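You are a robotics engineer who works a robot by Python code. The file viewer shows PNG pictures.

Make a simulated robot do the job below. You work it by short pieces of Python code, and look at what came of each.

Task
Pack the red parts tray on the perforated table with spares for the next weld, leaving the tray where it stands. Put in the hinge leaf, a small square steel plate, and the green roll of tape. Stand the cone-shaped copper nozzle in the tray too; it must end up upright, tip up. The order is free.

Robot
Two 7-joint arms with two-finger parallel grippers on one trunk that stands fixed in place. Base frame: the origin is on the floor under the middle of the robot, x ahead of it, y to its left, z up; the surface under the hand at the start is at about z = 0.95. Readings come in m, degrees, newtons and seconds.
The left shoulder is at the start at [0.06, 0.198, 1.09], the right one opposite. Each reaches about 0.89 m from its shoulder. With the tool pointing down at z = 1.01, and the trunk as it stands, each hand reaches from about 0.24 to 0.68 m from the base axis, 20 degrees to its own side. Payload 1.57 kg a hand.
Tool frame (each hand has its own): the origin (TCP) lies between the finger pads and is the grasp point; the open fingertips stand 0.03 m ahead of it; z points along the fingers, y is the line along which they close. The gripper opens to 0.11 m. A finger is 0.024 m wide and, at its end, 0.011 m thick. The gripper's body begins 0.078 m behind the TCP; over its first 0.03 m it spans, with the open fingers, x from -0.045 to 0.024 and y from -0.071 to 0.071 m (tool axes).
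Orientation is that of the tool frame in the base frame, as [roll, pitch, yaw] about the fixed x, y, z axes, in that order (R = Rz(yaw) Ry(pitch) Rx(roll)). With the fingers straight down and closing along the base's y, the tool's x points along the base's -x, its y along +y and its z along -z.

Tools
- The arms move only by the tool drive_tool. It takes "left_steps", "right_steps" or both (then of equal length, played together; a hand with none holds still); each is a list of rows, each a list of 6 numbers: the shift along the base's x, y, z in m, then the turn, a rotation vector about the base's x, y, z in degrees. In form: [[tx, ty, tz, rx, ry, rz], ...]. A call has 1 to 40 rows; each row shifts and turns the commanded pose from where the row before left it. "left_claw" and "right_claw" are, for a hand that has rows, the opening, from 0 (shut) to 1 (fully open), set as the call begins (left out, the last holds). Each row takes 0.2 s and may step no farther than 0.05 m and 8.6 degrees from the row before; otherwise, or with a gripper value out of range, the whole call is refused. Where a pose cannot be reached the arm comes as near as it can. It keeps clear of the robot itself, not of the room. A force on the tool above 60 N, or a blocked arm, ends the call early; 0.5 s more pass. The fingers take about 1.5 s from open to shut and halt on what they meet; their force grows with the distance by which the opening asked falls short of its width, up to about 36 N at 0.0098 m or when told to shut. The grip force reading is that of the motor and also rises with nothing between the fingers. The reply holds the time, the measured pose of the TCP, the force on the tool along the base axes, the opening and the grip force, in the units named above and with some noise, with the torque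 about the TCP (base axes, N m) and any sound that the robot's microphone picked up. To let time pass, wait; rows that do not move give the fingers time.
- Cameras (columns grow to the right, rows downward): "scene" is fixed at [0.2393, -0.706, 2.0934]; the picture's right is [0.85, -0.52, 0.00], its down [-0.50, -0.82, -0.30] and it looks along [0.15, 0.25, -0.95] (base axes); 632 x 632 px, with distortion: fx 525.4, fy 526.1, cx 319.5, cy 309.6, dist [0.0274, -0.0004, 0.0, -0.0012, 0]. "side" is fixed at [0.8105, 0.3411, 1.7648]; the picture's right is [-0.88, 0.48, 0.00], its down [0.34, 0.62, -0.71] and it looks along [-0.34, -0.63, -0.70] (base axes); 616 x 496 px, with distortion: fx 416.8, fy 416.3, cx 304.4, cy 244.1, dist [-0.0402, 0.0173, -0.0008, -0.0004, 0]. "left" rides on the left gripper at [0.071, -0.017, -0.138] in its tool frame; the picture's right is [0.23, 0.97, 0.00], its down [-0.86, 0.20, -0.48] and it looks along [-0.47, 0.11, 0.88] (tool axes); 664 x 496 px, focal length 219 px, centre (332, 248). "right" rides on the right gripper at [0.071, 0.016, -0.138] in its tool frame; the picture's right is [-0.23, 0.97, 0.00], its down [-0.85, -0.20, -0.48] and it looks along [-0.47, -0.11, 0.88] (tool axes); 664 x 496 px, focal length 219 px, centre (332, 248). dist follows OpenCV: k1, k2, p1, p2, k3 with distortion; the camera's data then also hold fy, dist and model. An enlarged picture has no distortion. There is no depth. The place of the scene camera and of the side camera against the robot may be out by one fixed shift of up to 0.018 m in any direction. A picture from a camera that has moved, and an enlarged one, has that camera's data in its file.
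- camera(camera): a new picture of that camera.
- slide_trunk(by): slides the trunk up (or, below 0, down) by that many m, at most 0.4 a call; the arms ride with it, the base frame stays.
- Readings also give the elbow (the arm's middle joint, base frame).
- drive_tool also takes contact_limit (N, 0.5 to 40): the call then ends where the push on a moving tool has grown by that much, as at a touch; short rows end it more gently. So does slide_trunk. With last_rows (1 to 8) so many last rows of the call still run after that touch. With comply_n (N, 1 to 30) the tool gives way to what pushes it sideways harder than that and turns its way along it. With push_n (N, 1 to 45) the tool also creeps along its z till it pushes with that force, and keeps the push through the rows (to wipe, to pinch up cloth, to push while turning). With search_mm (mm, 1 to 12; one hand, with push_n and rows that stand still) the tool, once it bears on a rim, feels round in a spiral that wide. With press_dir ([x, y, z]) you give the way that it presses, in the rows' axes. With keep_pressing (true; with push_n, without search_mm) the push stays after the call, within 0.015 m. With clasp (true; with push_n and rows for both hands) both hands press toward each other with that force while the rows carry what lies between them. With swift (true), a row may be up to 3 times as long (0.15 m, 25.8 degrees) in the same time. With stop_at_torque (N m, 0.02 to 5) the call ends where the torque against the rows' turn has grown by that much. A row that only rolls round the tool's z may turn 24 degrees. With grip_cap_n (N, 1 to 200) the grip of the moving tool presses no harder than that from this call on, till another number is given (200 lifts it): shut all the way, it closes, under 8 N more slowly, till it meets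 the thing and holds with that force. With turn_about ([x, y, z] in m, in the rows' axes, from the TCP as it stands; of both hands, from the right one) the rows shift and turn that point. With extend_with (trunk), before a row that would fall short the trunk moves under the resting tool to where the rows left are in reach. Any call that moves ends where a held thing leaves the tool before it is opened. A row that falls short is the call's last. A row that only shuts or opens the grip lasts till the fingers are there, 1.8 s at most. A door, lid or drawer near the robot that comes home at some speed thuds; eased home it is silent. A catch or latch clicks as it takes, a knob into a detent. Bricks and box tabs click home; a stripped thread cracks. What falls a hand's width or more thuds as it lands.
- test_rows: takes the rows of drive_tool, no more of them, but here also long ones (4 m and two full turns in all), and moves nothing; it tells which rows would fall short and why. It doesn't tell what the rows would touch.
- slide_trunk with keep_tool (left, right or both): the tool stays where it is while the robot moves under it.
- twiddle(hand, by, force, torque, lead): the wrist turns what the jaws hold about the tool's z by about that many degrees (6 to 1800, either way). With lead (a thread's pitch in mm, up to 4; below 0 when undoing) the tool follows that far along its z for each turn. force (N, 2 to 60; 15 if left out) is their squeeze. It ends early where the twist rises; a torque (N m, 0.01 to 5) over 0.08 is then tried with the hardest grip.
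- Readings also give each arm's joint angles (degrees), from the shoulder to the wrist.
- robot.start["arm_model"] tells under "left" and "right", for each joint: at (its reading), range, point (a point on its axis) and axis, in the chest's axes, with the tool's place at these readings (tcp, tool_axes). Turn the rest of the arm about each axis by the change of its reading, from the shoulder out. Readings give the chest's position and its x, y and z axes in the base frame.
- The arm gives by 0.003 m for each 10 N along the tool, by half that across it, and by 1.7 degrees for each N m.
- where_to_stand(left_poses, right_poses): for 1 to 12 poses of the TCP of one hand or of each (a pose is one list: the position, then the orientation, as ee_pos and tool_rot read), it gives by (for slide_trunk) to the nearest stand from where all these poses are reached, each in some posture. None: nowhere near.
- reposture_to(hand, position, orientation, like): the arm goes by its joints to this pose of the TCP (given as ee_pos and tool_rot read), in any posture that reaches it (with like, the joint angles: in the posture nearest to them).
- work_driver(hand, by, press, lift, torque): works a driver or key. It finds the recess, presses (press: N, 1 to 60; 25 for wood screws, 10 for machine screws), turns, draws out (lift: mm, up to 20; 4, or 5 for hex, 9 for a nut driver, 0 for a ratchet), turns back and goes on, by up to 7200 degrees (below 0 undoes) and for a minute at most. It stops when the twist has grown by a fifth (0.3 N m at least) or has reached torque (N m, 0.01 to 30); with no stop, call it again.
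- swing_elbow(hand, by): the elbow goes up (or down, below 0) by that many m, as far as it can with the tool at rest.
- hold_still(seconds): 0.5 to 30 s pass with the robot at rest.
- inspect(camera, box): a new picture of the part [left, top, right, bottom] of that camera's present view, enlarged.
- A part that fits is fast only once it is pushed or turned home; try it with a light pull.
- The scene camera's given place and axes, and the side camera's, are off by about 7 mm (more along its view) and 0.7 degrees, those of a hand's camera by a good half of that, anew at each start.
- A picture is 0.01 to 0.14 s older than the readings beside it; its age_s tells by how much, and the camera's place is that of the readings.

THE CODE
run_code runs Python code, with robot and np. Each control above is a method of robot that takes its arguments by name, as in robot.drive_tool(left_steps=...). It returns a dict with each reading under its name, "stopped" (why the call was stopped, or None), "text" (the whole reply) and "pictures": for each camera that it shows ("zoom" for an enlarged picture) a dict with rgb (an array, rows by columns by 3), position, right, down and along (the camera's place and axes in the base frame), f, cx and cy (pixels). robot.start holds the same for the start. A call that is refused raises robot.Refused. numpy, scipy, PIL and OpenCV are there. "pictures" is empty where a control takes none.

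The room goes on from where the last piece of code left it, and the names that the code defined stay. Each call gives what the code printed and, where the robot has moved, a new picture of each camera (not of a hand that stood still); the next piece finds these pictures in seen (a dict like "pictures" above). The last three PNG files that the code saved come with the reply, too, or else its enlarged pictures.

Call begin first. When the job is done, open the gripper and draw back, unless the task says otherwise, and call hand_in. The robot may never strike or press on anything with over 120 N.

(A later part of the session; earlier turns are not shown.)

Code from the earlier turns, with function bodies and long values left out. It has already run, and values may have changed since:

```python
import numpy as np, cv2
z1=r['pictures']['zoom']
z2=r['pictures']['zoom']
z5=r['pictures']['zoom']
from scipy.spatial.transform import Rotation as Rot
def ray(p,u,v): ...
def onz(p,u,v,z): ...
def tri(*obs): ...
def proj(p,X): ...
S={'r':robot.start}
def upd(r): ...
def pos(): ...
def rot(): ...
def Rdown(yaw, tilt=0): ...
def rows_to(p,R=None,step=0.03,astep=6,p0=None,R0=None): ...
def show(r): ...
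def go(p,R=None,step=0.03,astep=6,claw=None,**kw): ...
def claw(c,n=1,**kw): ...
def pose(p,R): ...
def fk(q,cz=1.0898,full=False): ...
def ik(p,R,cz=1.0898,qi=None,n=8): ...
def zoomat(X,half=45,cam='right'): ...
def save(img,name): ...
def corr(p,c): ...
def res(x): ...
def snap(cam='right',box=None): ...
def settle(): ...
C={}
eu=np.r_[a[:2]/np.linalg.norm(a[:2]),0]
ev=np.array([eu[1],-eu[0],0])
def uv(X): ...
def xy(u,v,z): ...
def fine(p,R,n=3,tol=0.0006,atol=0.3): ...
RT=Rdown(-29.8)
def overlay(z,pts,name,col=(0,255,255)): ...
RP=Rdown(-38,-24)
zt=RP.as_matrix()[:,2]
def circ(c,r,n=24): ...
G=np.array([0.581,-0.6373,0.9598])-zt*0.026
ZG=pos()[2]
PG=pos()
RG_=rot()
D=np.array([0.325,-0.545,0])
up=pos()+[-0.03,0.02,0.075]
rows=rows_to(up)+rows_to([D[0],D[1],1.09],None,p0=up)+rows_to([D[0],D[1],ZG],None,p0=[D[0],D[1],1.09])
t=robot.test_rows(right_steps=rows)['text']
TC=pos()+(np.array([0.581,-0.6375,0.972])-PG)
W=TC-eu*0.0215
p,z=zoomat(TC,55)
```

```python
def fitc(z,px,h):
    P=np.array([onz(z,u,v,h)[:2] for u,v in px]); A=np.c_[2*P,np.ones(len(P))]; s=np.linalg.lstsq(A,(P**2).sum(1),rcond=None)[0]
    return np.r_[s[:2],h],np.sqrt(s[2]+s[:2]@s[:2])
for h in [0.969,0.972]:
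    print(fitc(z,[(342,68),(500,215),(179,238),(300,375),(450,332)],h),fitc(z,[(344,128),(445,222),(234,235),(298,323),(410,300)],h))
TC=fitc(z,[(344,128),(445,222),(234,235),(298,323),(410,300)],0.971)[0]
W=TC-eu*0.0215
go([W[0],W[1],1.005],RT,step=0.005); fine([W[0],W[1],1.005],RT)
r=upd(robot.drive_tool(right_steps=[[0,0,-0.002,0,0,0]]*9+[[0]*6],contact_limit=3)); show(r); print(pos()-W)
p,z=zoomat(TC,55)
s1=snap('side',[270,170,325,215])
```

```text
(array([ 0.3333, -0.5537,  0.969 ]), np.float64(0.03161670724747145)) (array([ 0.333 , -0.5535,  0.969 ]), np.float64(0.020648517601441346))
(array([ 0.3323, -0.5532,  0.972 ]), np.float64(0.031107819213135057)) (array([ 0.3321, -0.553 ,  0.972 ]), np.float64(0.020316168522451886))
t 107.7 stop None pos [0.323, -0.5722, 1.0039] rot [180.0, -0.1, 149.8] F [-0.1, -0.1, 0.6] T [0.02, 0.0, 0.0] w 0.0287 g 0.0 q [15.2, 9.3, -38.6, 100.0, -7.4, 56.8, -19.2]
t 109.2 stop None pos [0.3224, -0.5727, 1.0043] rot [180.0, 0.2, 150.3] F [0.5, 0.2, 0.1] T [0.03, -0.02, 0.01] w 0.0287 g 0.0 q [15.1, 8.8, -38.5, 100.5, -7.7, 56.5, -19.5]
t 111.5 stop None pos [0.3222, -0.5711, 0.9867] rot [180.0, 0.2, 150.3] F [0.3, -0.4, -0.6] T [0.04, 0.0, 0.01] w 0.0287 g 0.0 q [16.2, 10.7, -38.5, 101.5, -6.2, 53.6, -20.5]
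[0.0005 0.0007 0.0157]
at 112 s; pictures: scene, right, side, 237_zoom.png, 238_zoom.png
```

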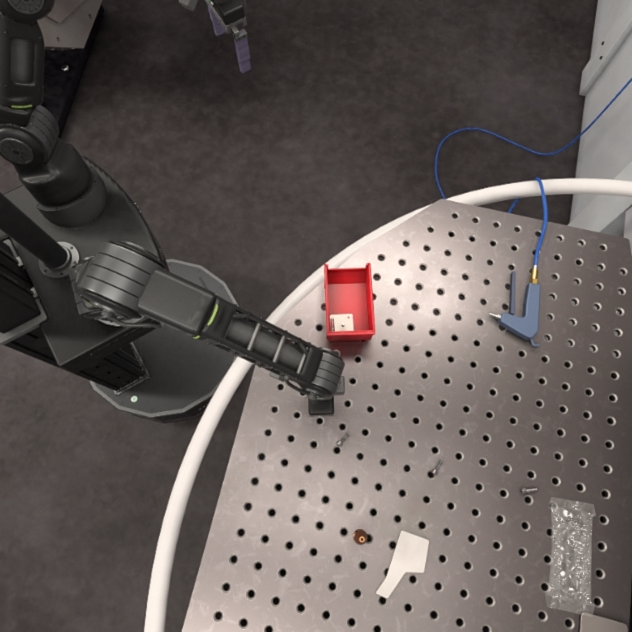

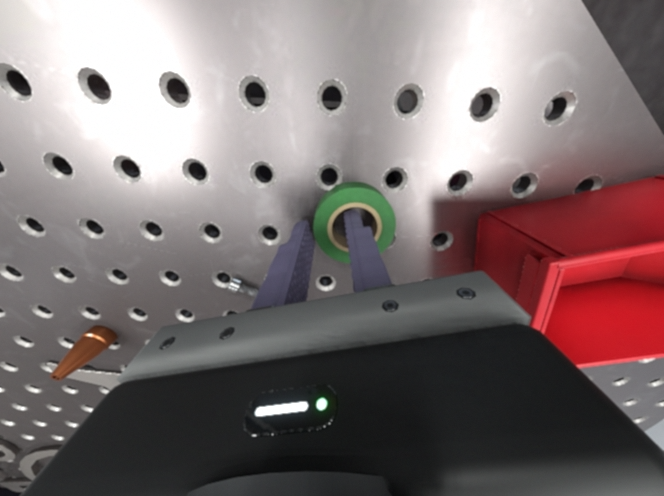

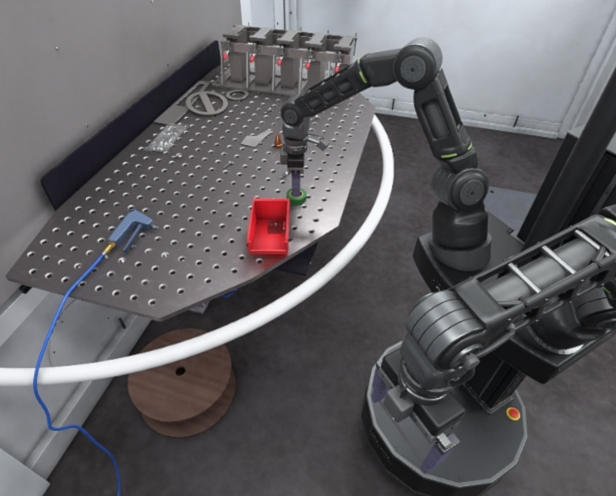

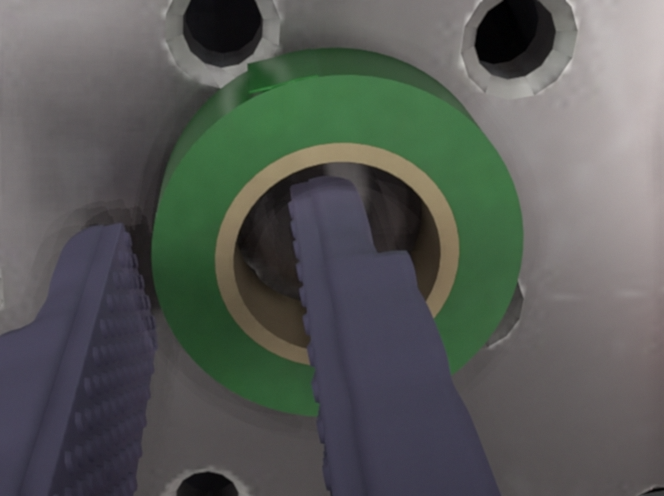

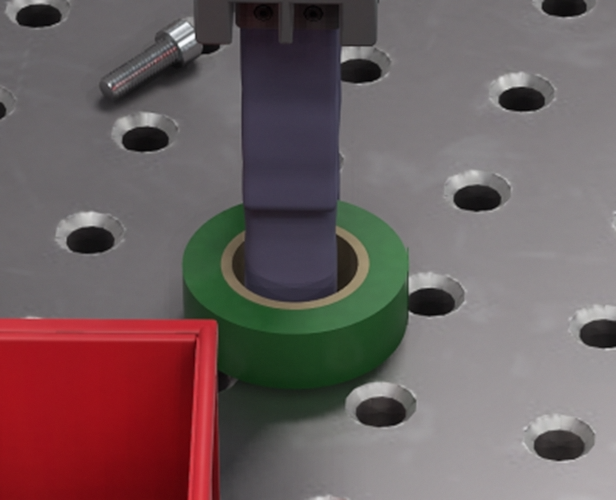

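```python
claw(0.0,n=1,grip_cap_n=18); settle(); show(S['r'])
ZG=pos()[2]
go(pos()+[0,0,0.025],None,step=0.006); settle()
p,z=zoomat(pos()+eu*0.02-[0,0,0.02],55); save(z['rgb'],'a.png'); zg=z; pg=pos()
if S['r']['right_gripper_width']>0.008:
    go([pos()[0],pos()[1],1.095],None,step=0.02)
    P=xy(0.096-0.0215,-0.008,1.095)
    go(P,RT,step=0.02); fine(P,RT)
    p,z=zoomat(xy(0.06,0,0.97),100); overlay(z,[v[0] for v in C.values()],'o.png')
```

```text
t 112.9 stop None pos [0.322, -0.5707, 0.9872] rot [179.9, 0.1, 150.3] F [-0.8, -0.3, 0.7] T [0.01, 0.0, 0.03] w 0.016 g 17.1 q [16.2, 10.8, -38.5, 101.3, -6.2, 54.0, -20.5]
t 113.4 stop None pos [0.3219, -0.5707, 0.9872] rot [179.9, 0.1, 150.3] F [0.4, -1.1, 0.1] T [-0.03, 0.0, 0.0] w 0.016 g 16.6 q [16.2, 10.8, -38.5, 101.4, -6.2, 54.0, -20.5]
t 114.8 stop None pos [0.3223, -0.5713, 1.013] rot [179.9, 0.1, 150.3] F [-0.5, -0.5, -0.1] T [-0.01, 0.01, 0.02] w 0.016 g 16.2 q [14.9, 8.5, -38.3, 99.6, -8.0, 57.9, -19.2]
t 116.7 stop None pos [0.3245, -0.5717, 1.0947] rot [179.9, 0.0, 150.3] F [-0.5, 0.0, -0.5] T [-0.01, 0.0, -0.01] w 0.016 g 16.3 q [11.6, 2.2, -36.5, 92.1, -12.5, 71.2, -15.7]
t 119.2 stop None pos [0.4698, -0.4273, 1.0953] rot [-179.9, 0.3, 150.3] F [0.2, -0.3, -0.3] T [-0.01, 0.0, -0.02] w 0.0159 g 16.0 q [-1.8, 12.2, -24.9, 89.3, -14.3, 71.9, 11.1]
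t 121.0 stop None pos [0.4713, -0.4268, 1.0958] rot [-179.9, 0.4, 150.4] F [0.2, -0.7, -0.3] T [-0.01, -0.04, -0.04] w 0.0159 g 16.5 q [-1.9, 12.4, -24.8, 89.0, -14.2, 72.1, 11.1]
at 121 s; pictures: scene, right, side, a.png, o.png
```

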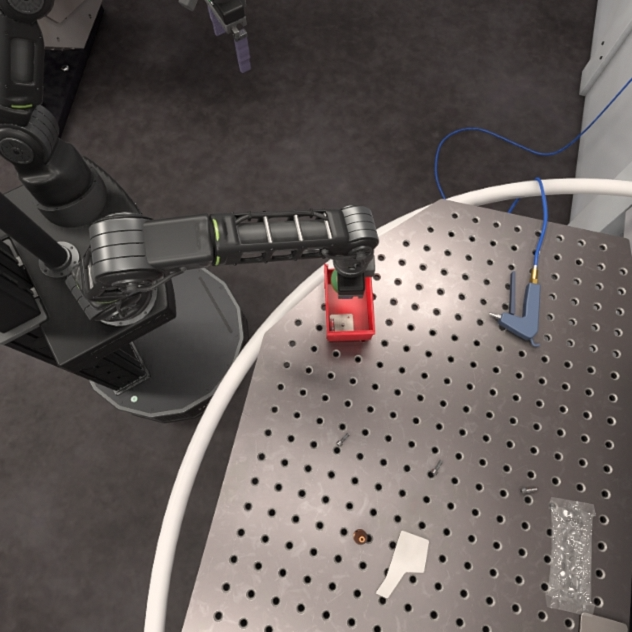

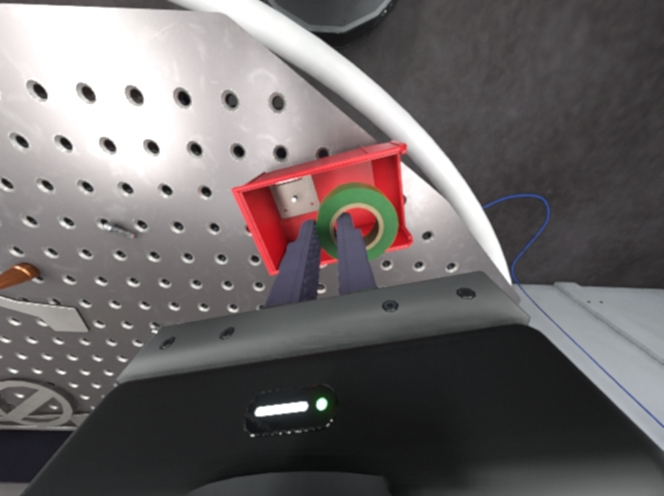

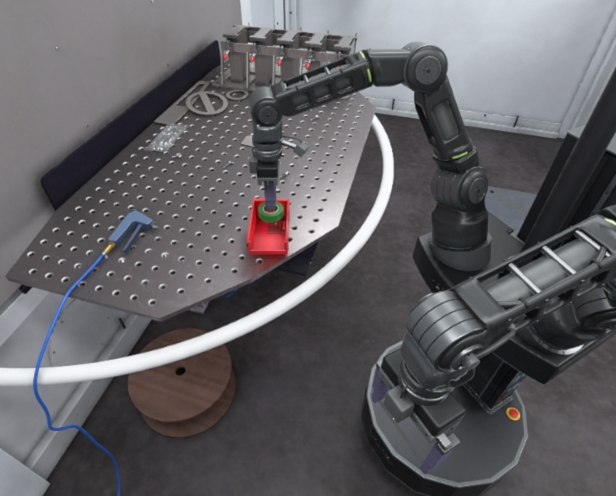

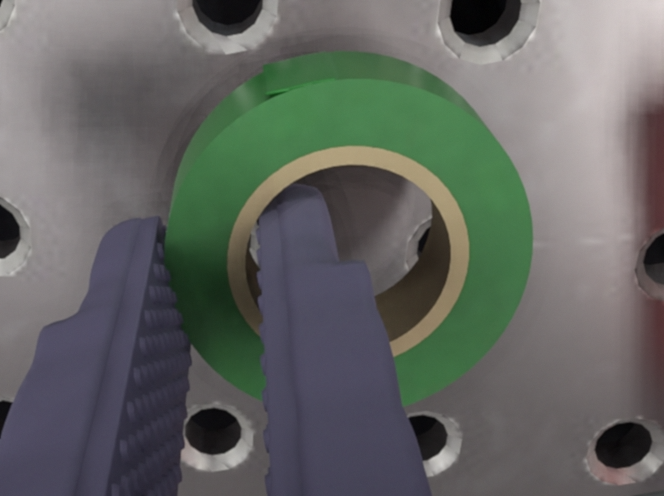

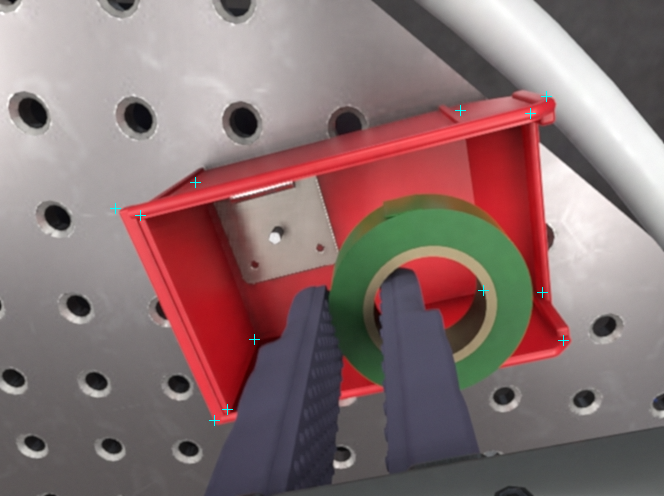

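```python
c,rr=fitc(zg,[(352,146),(469,250),(228,250),(262,331),(400,353)],0.971+pg[2]-ZG); print(uv(c)-uv(pg),rr)
go(xy(0.0745,-0.008,0.998),RT,step=0.005,contact_limit=3); print(uv(pos()))
p,z=zoomat(pos()+eu*0.02-[0,0,0.02],65)
s1=snap('side',[238,190,308,260])
```

```text
[ 0.0219  0.0012 -0.0162] 0.020170994612552107
t 125.5 stop None pos [0.4722, -0.4265, 0.998] rot [-179.9, -0.2, 150.5] F [-0.3, 0.0, 0.5] T [0.02, 0.01, 0.02] w 0.0159 g 16.0 q [2.5, 19.0, -25.3, 96.7, -11.8, 57.6, 9.2]
[ 0.075  -0.0083  0.998 ]
at 126 s; pictures: scene, right, side, 256_zoom.png, 257_zoom.png
```

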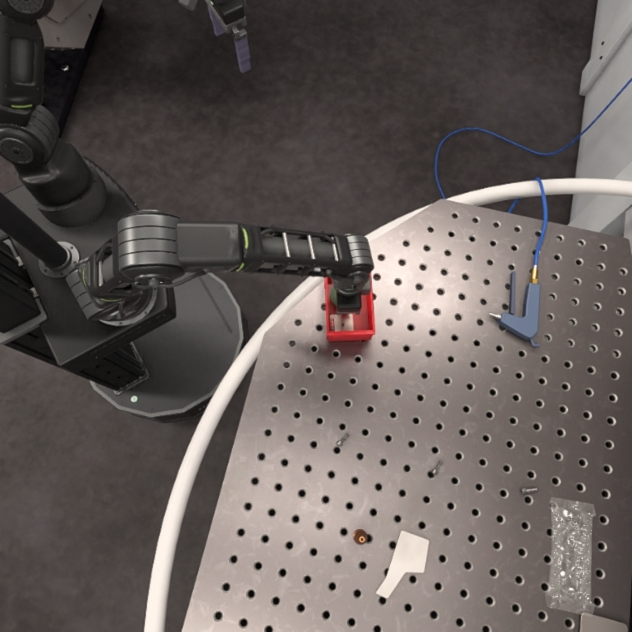

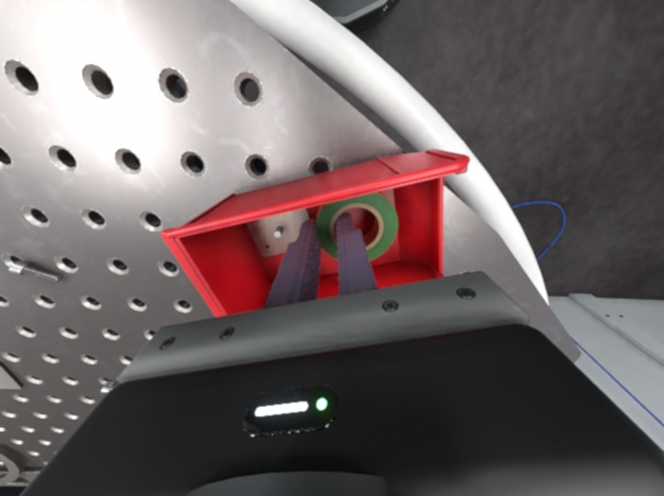

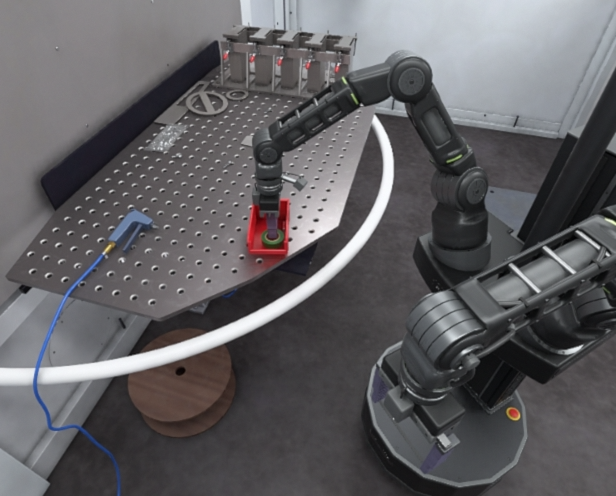

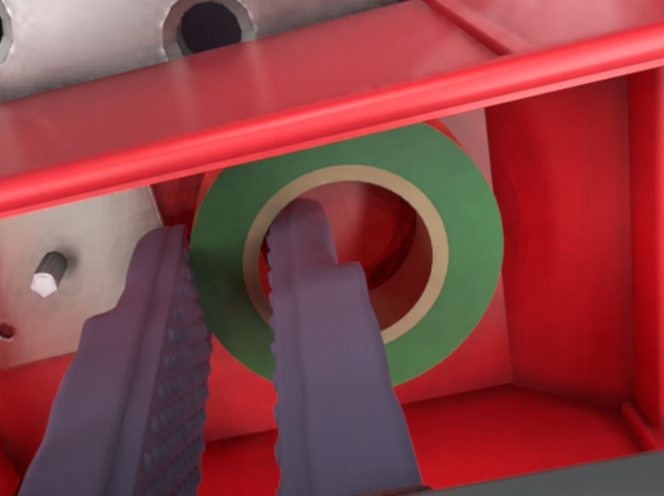

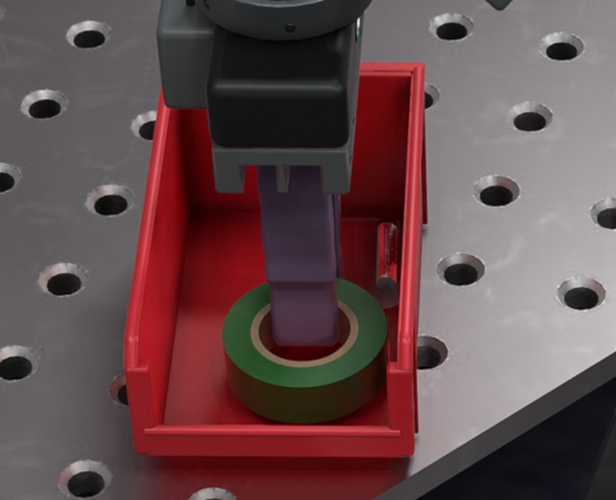

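```python
d=-0.0015*ev
r=upd(robot.drive_tool(right_steps=[[float(d[0]),float(d[1]),-0.001,0,0,0]]*2+[[0,0,-0.0008,0,0,0]]*14,contact_limit=3)); show(r); print(uv(pos()))
if r['stopped'] and abs(pos()[2]-(ZG+0.003))<0.003:
    claw(0.25); settle(); show(S['r'])
    go(pos()+[0,0,0.024],None,step=0.004,contact_limit=3)
    go([pos()[0],pos()[1],1.10],None,step=0.015)
    go(xy(0.06,0.03,1.11),RT); settle()
p,z=zoomat(xy(0.07,0,0.97),100); overlay(z,[v[0] for v in C.values()],'o.png'); ztray=z
s1=snap('side',[228,180,318,270]); save(s1['rgb'],'b.png')
```

```text
t 128.3 stop stopped in row 12 (right hand): the force on the tool changed by as much as was asked; the commanded pose now lies on the row's line, as far along as the tool got pos [0.4716, -0.4247, 0.9902] rot [-180.0, -0.1, 150.5] F [0.2, -1.0, 1.2] T [-0.02, -0.09, 0.01] w 0.0159 g 16.5 q [2.6, 19.1, -25.3, 97.8, -11.9, 56.4, 9.4]
[ 0.0763 -0.0097  0.9902]
t 129.1 stop None pos [0.4696, -0.4267, 0.9896] rot [-180.0, -0.2, 150.5] F [-0.4, 0.3, -0.3] T [0.02, 0.04, -0.02] w 0.0271 g 0.1 q [2.7, 19.2, -25.4, 97.7, -11.8, 56.5, 9.3]
t 129.6 stop None pos [0.4696, -0.4267, 0.9896] rot [-180.0, -0.2, 150.5] F [-0.3, -0.5, 0.0] T [0.03, 0.01, -0.03] w 0.0271 g 0.1 q [2.7, 19.2, -25.4, 97.7, -11.9, 56.5, 9.3]
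t 131.4 stop None pos [0.4691, -0.4249, 1.0145] rot [-180.0, -0.2, 150.5] F [0.4, -0.8, 0.0] T [-0.01, 0.02, -0.01] w 0.0271 g 0.2 q [1.5, 17.0, -25.3, 96.5, -12.6, 60.0, 9.9]
t 133.0 stop None pos [0.4687, -0.4245, 1.101] rot [-180.0, -0.1, 150.5] F [-0.8, 0.2, 0.1] T [0.03, -0.01, 0.04] w 0.0271 g 0.1 q [-1.7, 11.8, -24.2, 88.7, -14.4, 73.4, 11.1]
t 133.9 stop None pos [0.4979, -0.4588, 1.1098] rot [-180.0, -0.3, 149.9] F [-0.1, 0.8, 0.0] T [-0.01, 0.01, 0.01] w 0.0271 g 0.1 q [2.9, 19.9, -24.7, 75.2, -10.0, 78.2, 5.7]
at 134 s; pictures: scene, right, side, o.png, b.png
```

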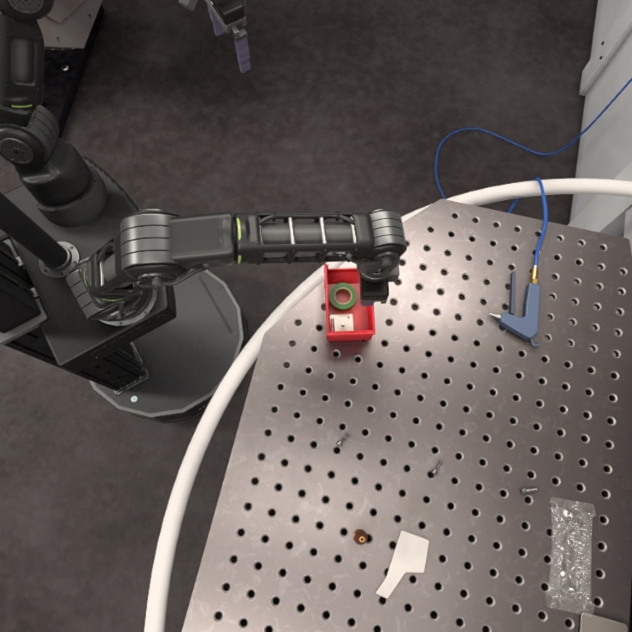

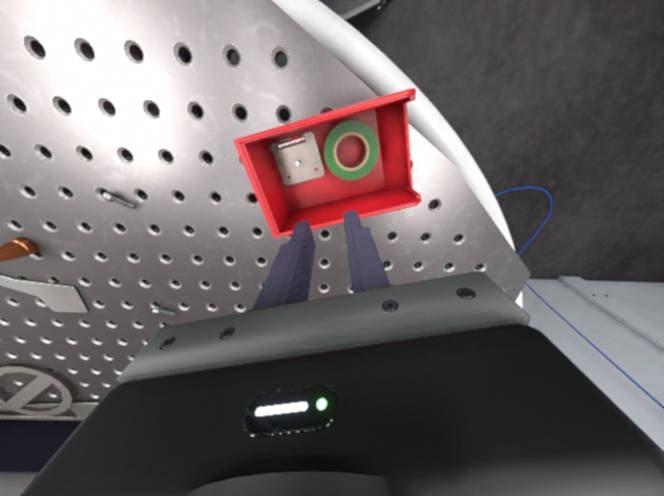

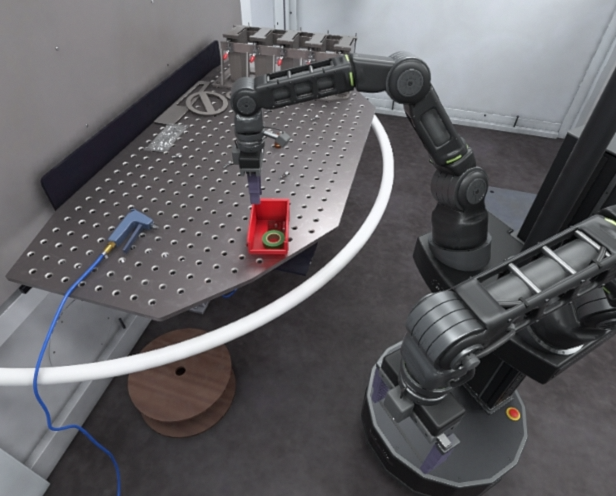

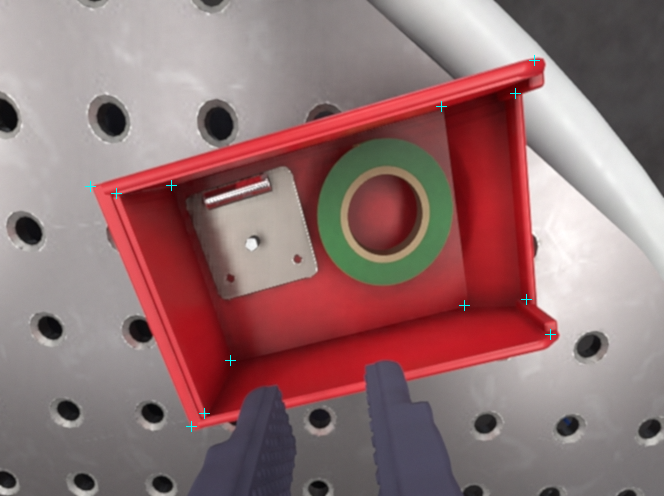

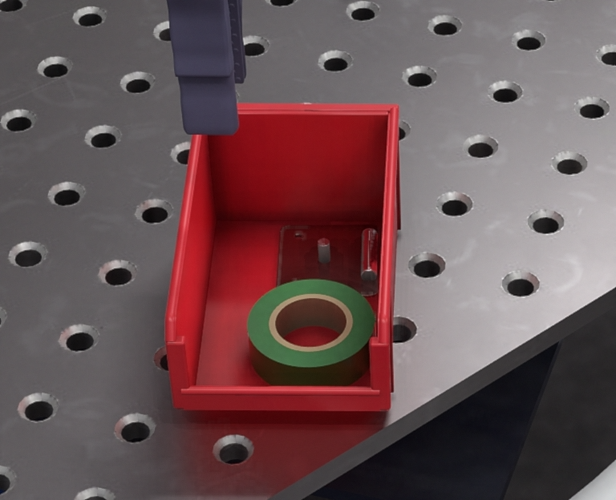

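```python
for n,(u,v,h) in dict(leaf_bf=(221,301,0.957),leaf_ff=(320,274,0.957),floor_bf=(233,362,0.953),floor_ff=(467,306,0.953),floor_midfar=(350,333,0.953)).items(): print(n,uv(onz(ztray,u,v,h)))
c,rr=fitc(ztray,[(385,138),(454,210),(385,285),(318,212)],0.974); print('tape',uv(c),rr)
so=np.array([0.314,-0.4939,0.9675])-onz(z1,174,528,0.9675)
NZ=onz(z2,254,297,0.962)+so; print(NZ,onz(z2,264,313,1.005)+so)
RN=Rdown(-73,-24); zn=RN.as_matrix()[:,2]
H=np.array([NZ[0],NZ[1],0.962])-zn*0.026-zn*0.07+[0,0,0.02]
mid=np.array([0.36,-0.62,1.11])
rows=rows_to(mid,Rdown(-50,-15))+rows_to(H,RN,p0=mid,R0=Rdown(-50,-15))
t=robot.test_rows(right_steps=rows)['text']; print(H,t)
if 'every row' in t:
    go(mid,Rdown(-50,-15),claw=0.55); go(H,RN,step=0.025); settle()
    p,zn1=zoomat(NZ+[0,0,0.015],50); save(zn1['rgb'],'a.png')
```

```text
leaf_bf [0.0058 0.0123 0.957 ]
leaf_ff [0.0602 0.0115 0.957 ]
floor_bf [-0.0003  0.0469  0.953 ]
floor_ff [0.1324 0.0472 0.953 ]
floor_midfar [0.0679 0.0465 0.953 ]
tape [ 0.0977 -0.0092  0.974 ] 0.03134406232242704
[ 0.2461 -0.8486  0.962 ] [ 0.246  -0.8485  1.005 ]
[ 0.2347 -0.8113  1.0697] every row is in reach
t 136.5 stop None pos [0.361, -0.6211, 1.1089] rot [179.8, 15.0, 130.1] F [-0.6, 0.2, 0.5] T [0.01, 0.0, 0.01] w 0.06 g 0.0 q [13.1, 1.8, -35.2, 91.6, -13.7, 57.1, 4.4]
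t 139.1 stop None pos [0.2337, -0.811, 1.0707] rot [179.9, 24.0, 107.0] F [0.0, 0.3, 0.0] T [-0.02, -0.03, -0.02] w 0.06 g 0.1 q [40.9, 19.8, -42.1, 73.3, 13.9, 48.1, -9.4]
at 140 s; pictures: scene, right, side, a.png
```

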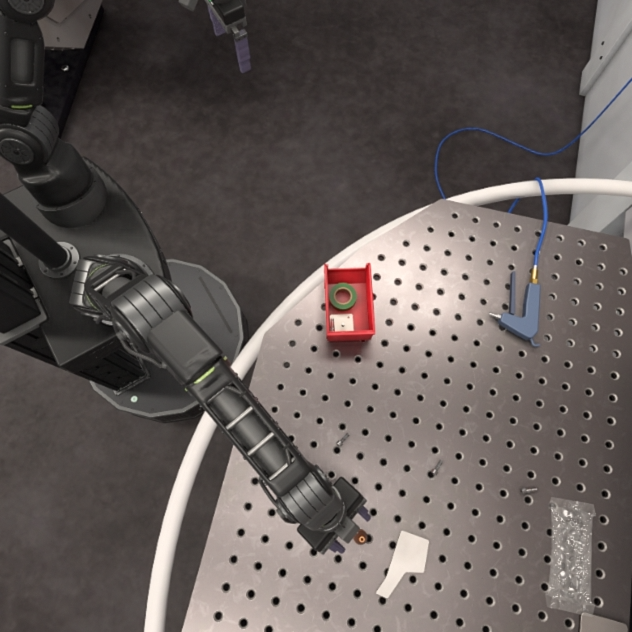

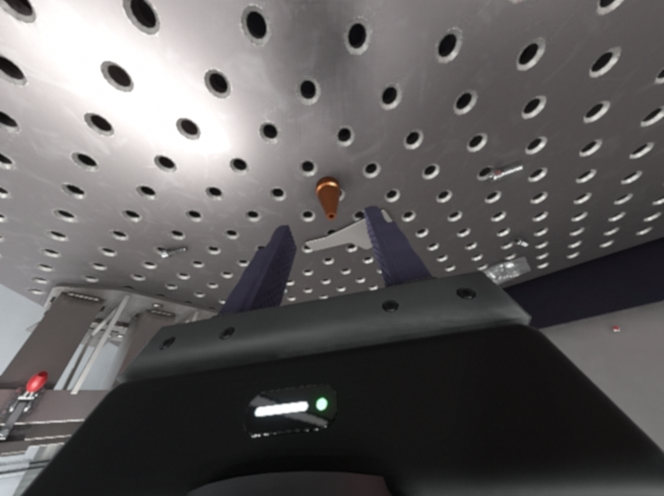

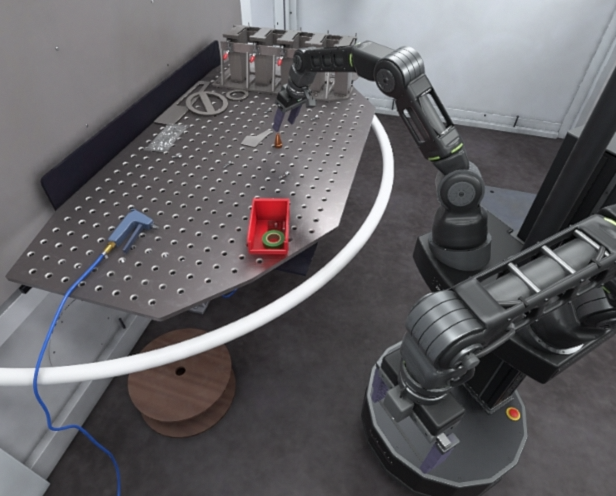

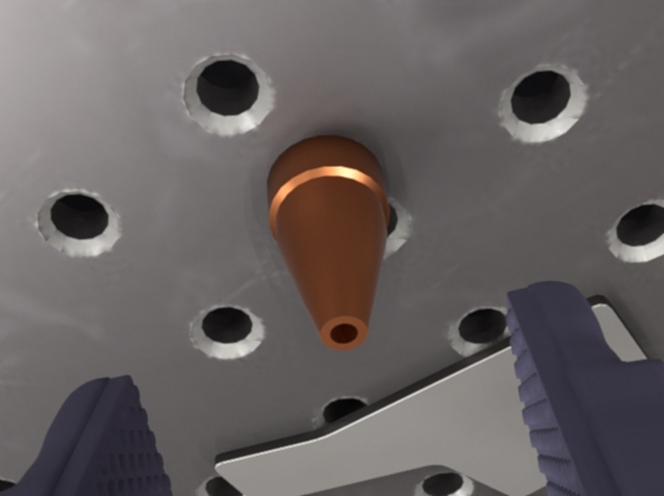

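```python
for h in [1.002,1.005,1.008]: print(h,onz(zn1,344,333,h))
for h in [0.949,0.952]: print('base near edge',onz(zn1,324,135,h))
print(tri((zn1,344,333),(z2,264,313)),tri((zn1,344,333),(z5,306,190)))
G=np.array([NZ[0],NZ[1],0.9565])-zn*0.03
go(G-zn*0.04,RN,step=0.008); settle()
p,zn2=zoomat(NZ+[0,0,0.015],50)
pts=circ([NZ[0],NZ[1],0.951],0.014,16)+circ([NZ[0],NZ[1],0.964],0.014,16)+[[NZ[0],NZ[1],1.005]]
overlay(zn2,pts,'o.png')
s1=snap('side',[253,105,303,155]); save(s1['rgb'],'b.png')
```

```text
1.002 [ 0.2462 -0.8496  1.002 ]
1.005 [ 0.2457 -0.8467  1.005 ]
1.008 [ 0.2453 -0.8439  1.008 ]
base near edge [ 0.2455 -0.8375  0.949 ]
base near edge [ 0.2452 -0.8355  0.952 ]
(array([ 0.2465, -0.8499,  1.0016]), [0.0002, 0.0002]) (array([ 0.2521, -0.8631,  1.0015]), [0.0105, 0.0105])
t 141.5 stop None pos [0.2378, -0.8203, 1.0196] rot [-179.9, 24.1, 107.0] F [-0.2, 0.1, 0.8] T [-0.02, -0.01, 0.0] w 0.06 g 0.0 q [44.6, 24.8, -39.5, 74.0, 18.0, 42.8, -11.9]
at 142 s; pictures: scene, right, side, o.png, b.png
```

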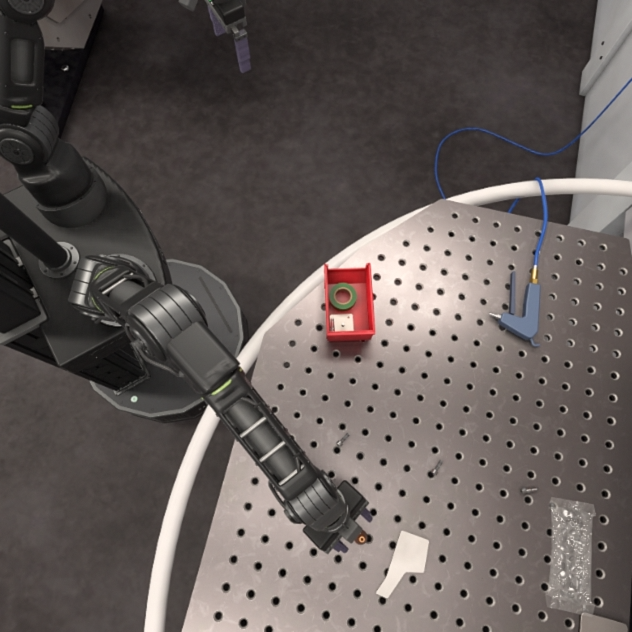

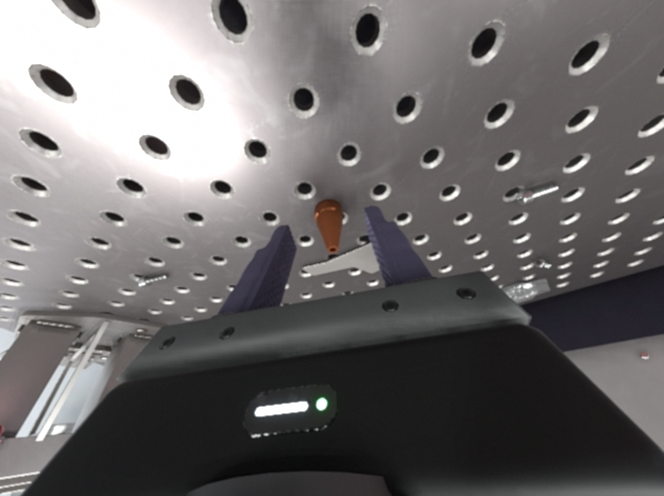

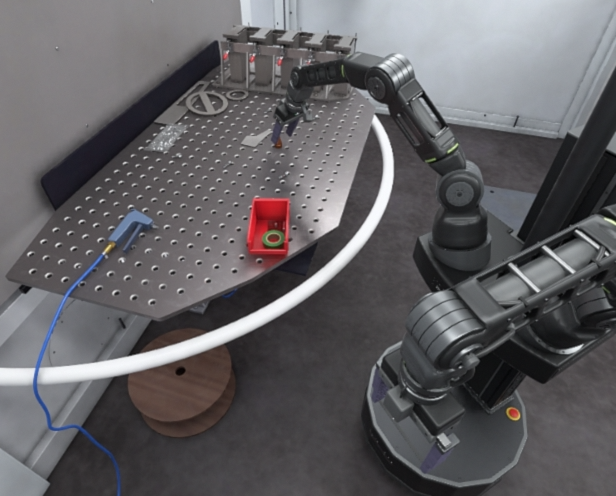

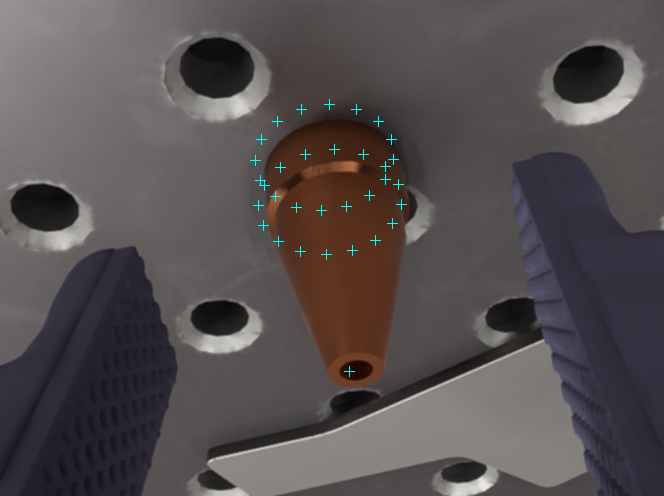

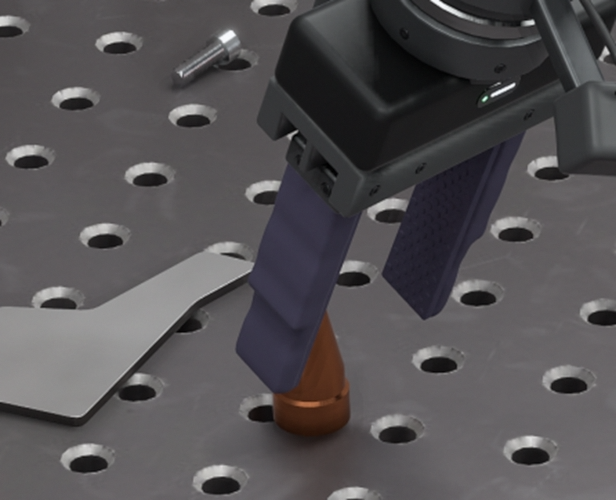

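```python
print(tri((zn1,344,333),(zn2,355,370)),tri((zn2,355,370),(z2,264,313)))
for h in [0.949,0.952]: print(h,fitc(zn2,[(333,120),(300,128),(275,148),(370,130),(390,150)],h),onz(zn2,333,120,h)+0.014*np.array([0.292,-0.956,0]))
for h in [0.961,0.964]: print(h,fitc(zn2,[(338,160),(300,168),(267,212),(385,172),(409,205)],h))
NZ=np.array([0.2473,-0.8507,0.96])
G=np.array([NZ[0],NZ[1],0.9563])-zn*0.03
go(G-zn*0.008,RN,step=0.004,claw=0.42,contact_limit=3); fine(G-zn*0.008,RN)
d=G-pos()
r=upd(robot.drive_tool(right_steps=[list(map(float,np.r_[d/6,0,0,0]))]*6+[[0]*6],contact_limit=3)); show(r); print(pos()-G)
p,zn3=zoomat(NZ+[0,0,0.015],50); save(zn3['rgb'],'a.png')
s1=snap('side',[253,115,303,165]); save(s1['rgb'],'b.png')
s2=snap('scene',[320,495,390,565]); save(s2['rgb'],'c.png')
```

```text
(array([ 0.2455, -0.8418,  1.0102]), [0.0006, 0.0006]) (array([ 0.247 , -0.8495,  1.0043]), [0.0003, 0.0003])
0.949 (array([ 0.2477, -0.8533,  0.949 ]), np.float64(0.013067046882324735)) [ 0.2516 -0.8535  0.949 ]
0.952 (array([ 0.2473, -0.8506,  0.952 ]), np.float64(0.012835294444073508)) [ 0.2512 -0.851   0.952 ]
0.961 (array([ 0.2482, -0.8541,  0.961 ]), np.float64(0.01432594758180234))
0.964 (array([ 0.2478, -0.8512,  0.964 ]), np.float64(0.014052466269722352))
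t 144.4 stop None pos [0.2416, -0.8361, 0.9921] rot [179.9, 23.9, 106.8] F [-0.4, 0.5, 0.2] T [0.03, 0.01, 0.01] w 0.0463 g 0.1 q [48.6, 30.0, -37.3, 69.9, 21.3, 42.2, -13.3]
t 146.3 stop None pos [0.2429, -0.8363, 0.99] rot [-180.0, 24.0, 106.9] F [0.6, -0.6, -0.1] T [0.0, 0.02, -0.01] w 0.0463 g 0.0 q [48.6, 30.1, -37.2, 69.9, 21.3, 42.1, -13.3]
t 148.1 stop None pos [0.243, -0.8389, 0.9853] rot [-180.0, 24.0, 106.9] F [0.3, 0.1, -0.6] T [-0.05, -0.04, 0.0] w 0.0463 g 0.1 q [49.4, 31.1, -36.8, 69.2, 21.9, 41.8, -13.6]
[-0.0007  0.0001  0.0016]
at 148 s; pictures: scene, right, side, a.png, b.png, c.png
```

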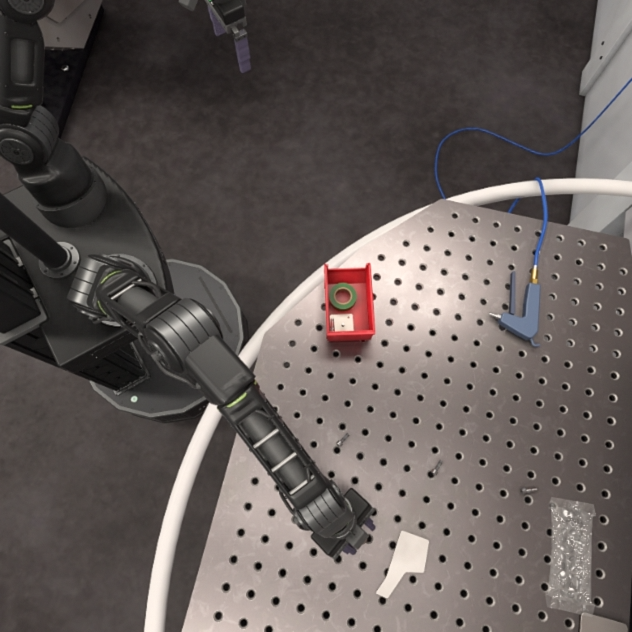

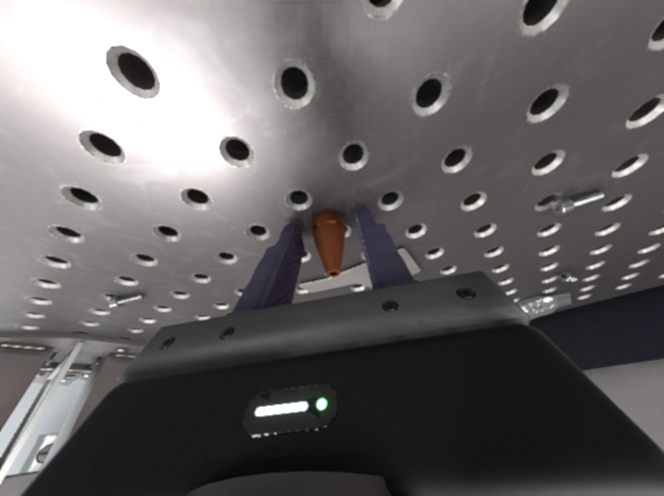

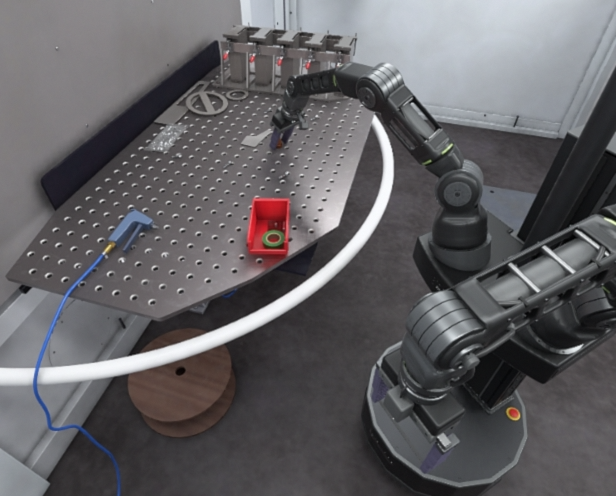

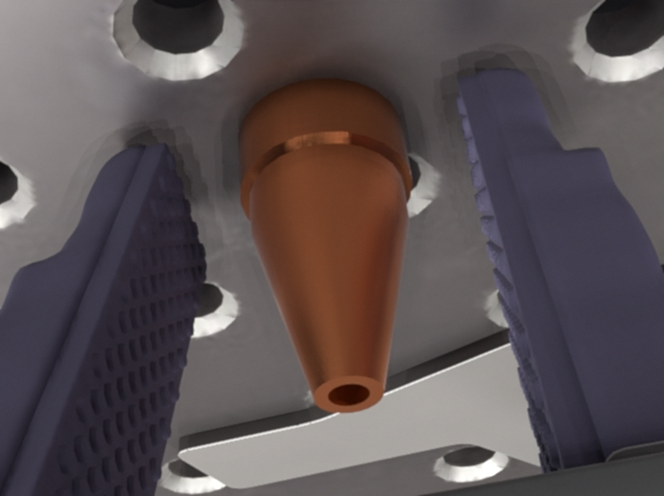

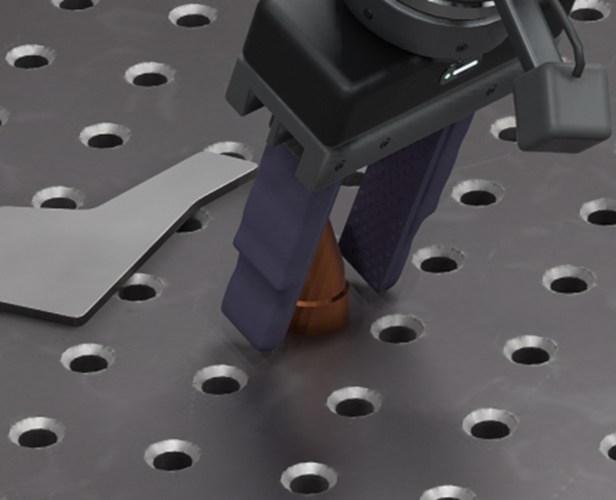

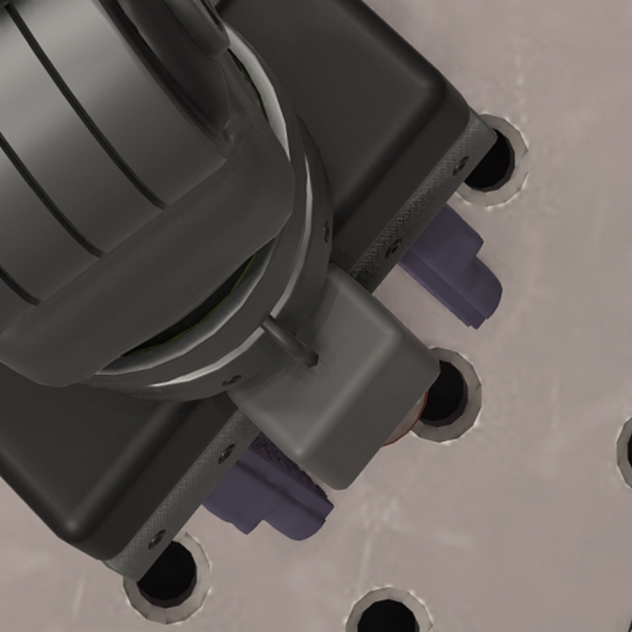

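```python
r=upd(robot.drive_tool(right_steps=[[0,0,-0.001,0,0,0]]*2+[[0]*6],contact_limit=3)); show(r)
claw(0.0,n=1,grip_cap_n=7); settle(); show(S['r'])
claw(0.0,n=3,grip_cap_n=18)
PN=pos(); RNG=rot()
p,zn4=zoomat(NZ+[0,0,0.015],50)
go(pos()+[0,0,0.025],None,step=0.004); settle()
p,zn5=zoomat(NZ+[0,0,0.04],50); save(np.hstack([zn4['rgb'],zn5['rgb']]),'a.png')
s1=snap('side',[253,110,303,160]); save(s1['rgb'],'b.png')
```

```text
t 148.8 stop None pos [0.2419, -0.8399, 0.9836] rot [-180.0, 24.0, 106.9] F [-0.3, -0.2, 0.3] T [0.01, 0.0, 0.0] w 0.0463 g 0.1 q [49.5, 31.1, -36.7, 69.4, 22.0, 41.6, -13.8]
t 151.8 stop None pos [0.2424, -0.8381, 0.9811] rot [179.9, 24.1, 107.6] F [0.3, 0.6, -0.7] T [0.0, 0.0, 0.0] w 0.0269 g 8.1 q [49.6, 31.0, -36.4, 69.7, 22.0, 41.2, -14.5]
t 152.2 stop None pos [0.2425, -0.8382, 0.9811] rot [179.9, 24.1, 107.6] F [-0.6, 1.1, 0.0] T [0.04, -0.02, 0.0] w 0.0269 g 8.7 q [49.6, 31.0, -36.4, 69.7, 22.0, 41.2, -14.5]
t 153.1 stop None pos [0.2424, -0.8378, 0.9812] rot [-179.9, 24.1, 107.6] F [-0.1, -0.7, 0.4] T [-0.03, 0.01, 0.0] w 0.0263 g 17.2 q [49.6, 31.0, -36.5, 69.7, 21.9, 41.3, -14.4]
t 154.9 stop None pos [0.2431, -0.8376, 1.0079] rot [-179.9, 24.1, 107.6] F [-0.3, 0.7, -0.1] T [0.0, 0.03, 0.03] w 0.0263 g 16.8 q [48.5, 29.4, -37.5, 68.1, 20.4, 44.4, -13.0]
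at 155 s; pictures: scene, right, side, a.png, b.png
```

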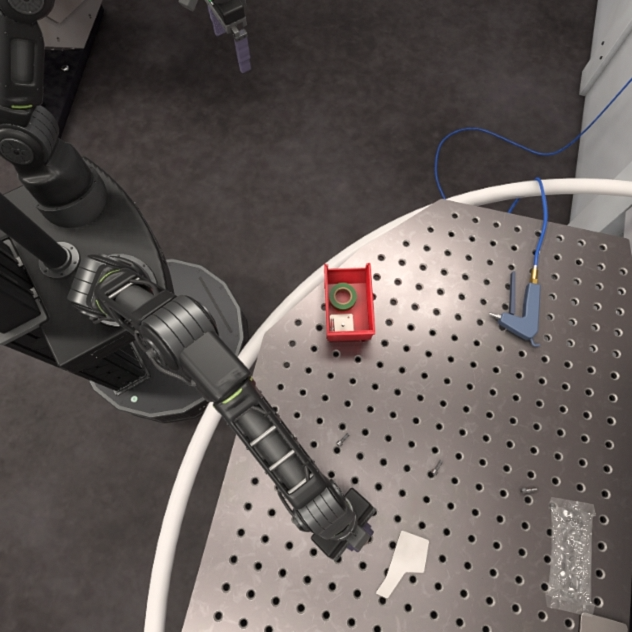

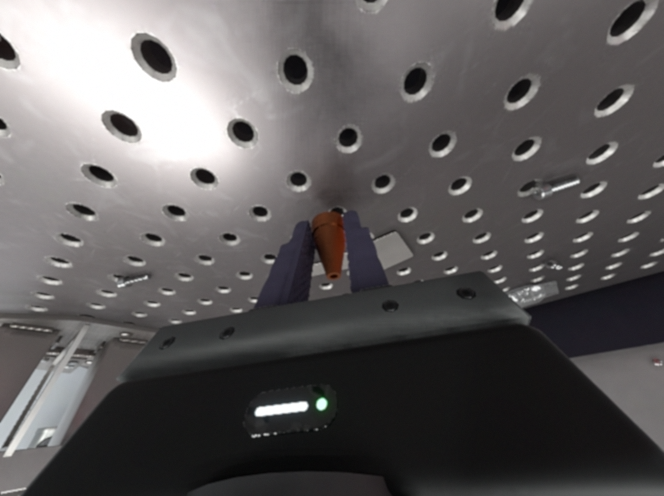

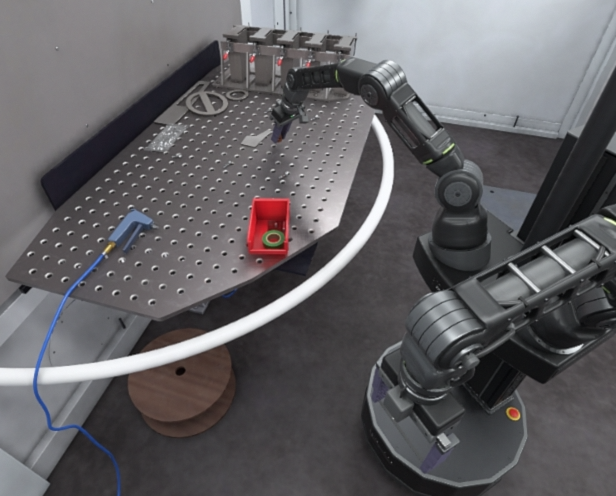

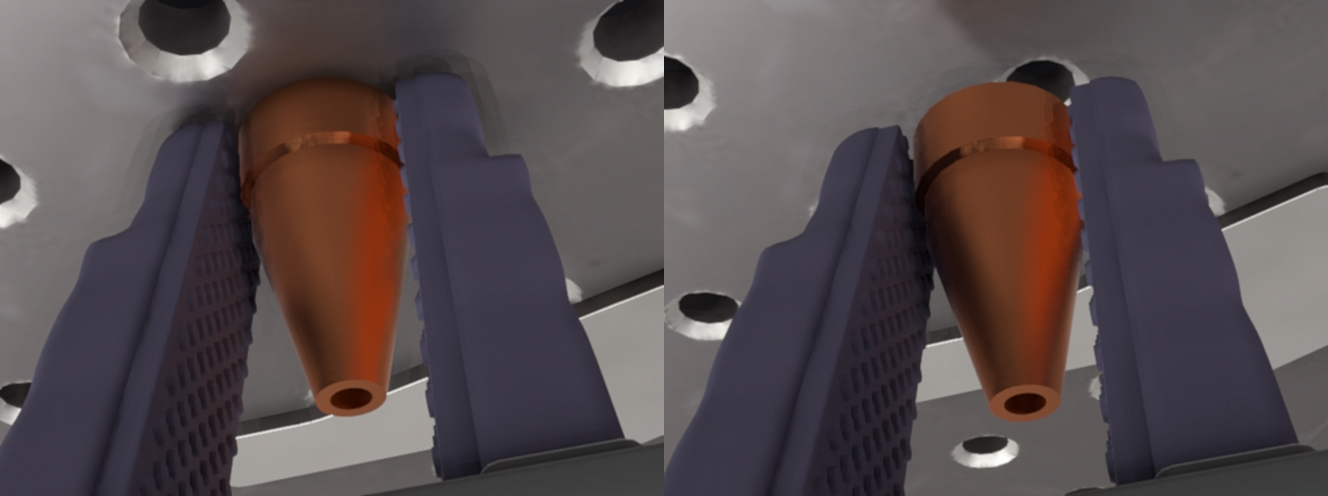

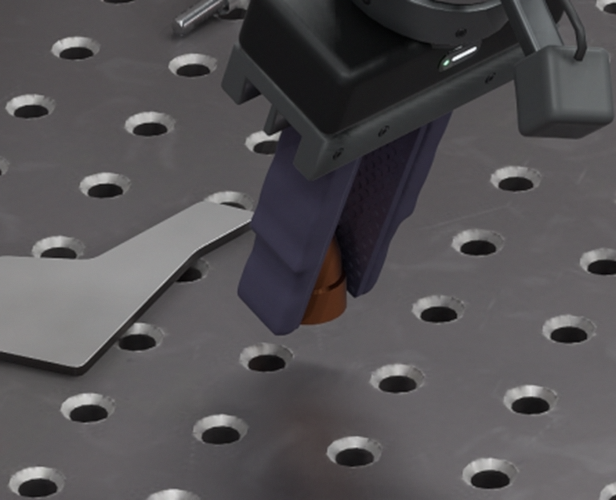

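```python
RN2=Rot.from_euler('z',-29.8-(107.6-180),degrees=True)*RNG; print(RN2.as_euler('xyz',degrees=True))
offN=(RN2*RNG.inv()).apply(np.r_[(NZ-PN)[:2],0]); print(offN@eu,offN@ev)
PT_=xy(0.042,0.0293,1.085)-offN
up=np.array([0.25,-0.76,1.085])
rows=rows_to(up)+rows_to(PT_,RN2,p0=up)+rows_to([PT_[0],PT_[1],0.984],None,p0=PT_)
t=robot.test_rows(right_steps=rows)['text']; print(t)
if 'every row' in t:
    go(up,RNG,step=0.015); go(PT_,RN2,step=0.02,astep=4); fine(PT_,RN2)
    p,z=zoomat(pos()+rot().as_matrix()[:,2]*0.02,60); save(z['rgb'],'a.png')
    s1=snap('side',[228,165,318,255]); save(s1['rgb'],'b.png')
```

```text
[-179.9   24.1  150.2]
0.0007755509829098272 0.01377746423232186
every row is in reach
t 157.4 stop None pos [0.2502, -0.7612, 1.0847] rot [-179.9, 24.1, 107.6] F [1.2, -0.3, -0.6] T [0.05, 0.0, -0.01] w 0.0263 g 17.0 q [28.2, 9.7, -45.0, 85.3, 0.1, 44.6, 1.1]
t 161.6 stop None pos [0.4752, -0.4679, 1.0858] rot [179.7, 24.1, 149.8] F [0.2, -0.1, -0.6] T [0.02, -0.04, 0.01] w 0.0263 g 17.5 q [2.8, -1.4, -21.0, 109.4, -29.0, 41.7, 19.1]
t 163.3 stop None pos [0.4768, -0.468, 1.0826] rot [-179.8, 24.1, 150.1] F [0.4, 0.4, 0.5] T [0.02, -0.01, 0.01] w 0.0263 g 16.4 q [2.7, -1.2, -20.9, 109.7, -29.8, 41.4, 19.7]
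at 163 s; pictures: scene, right, side, a.png, b.png
```

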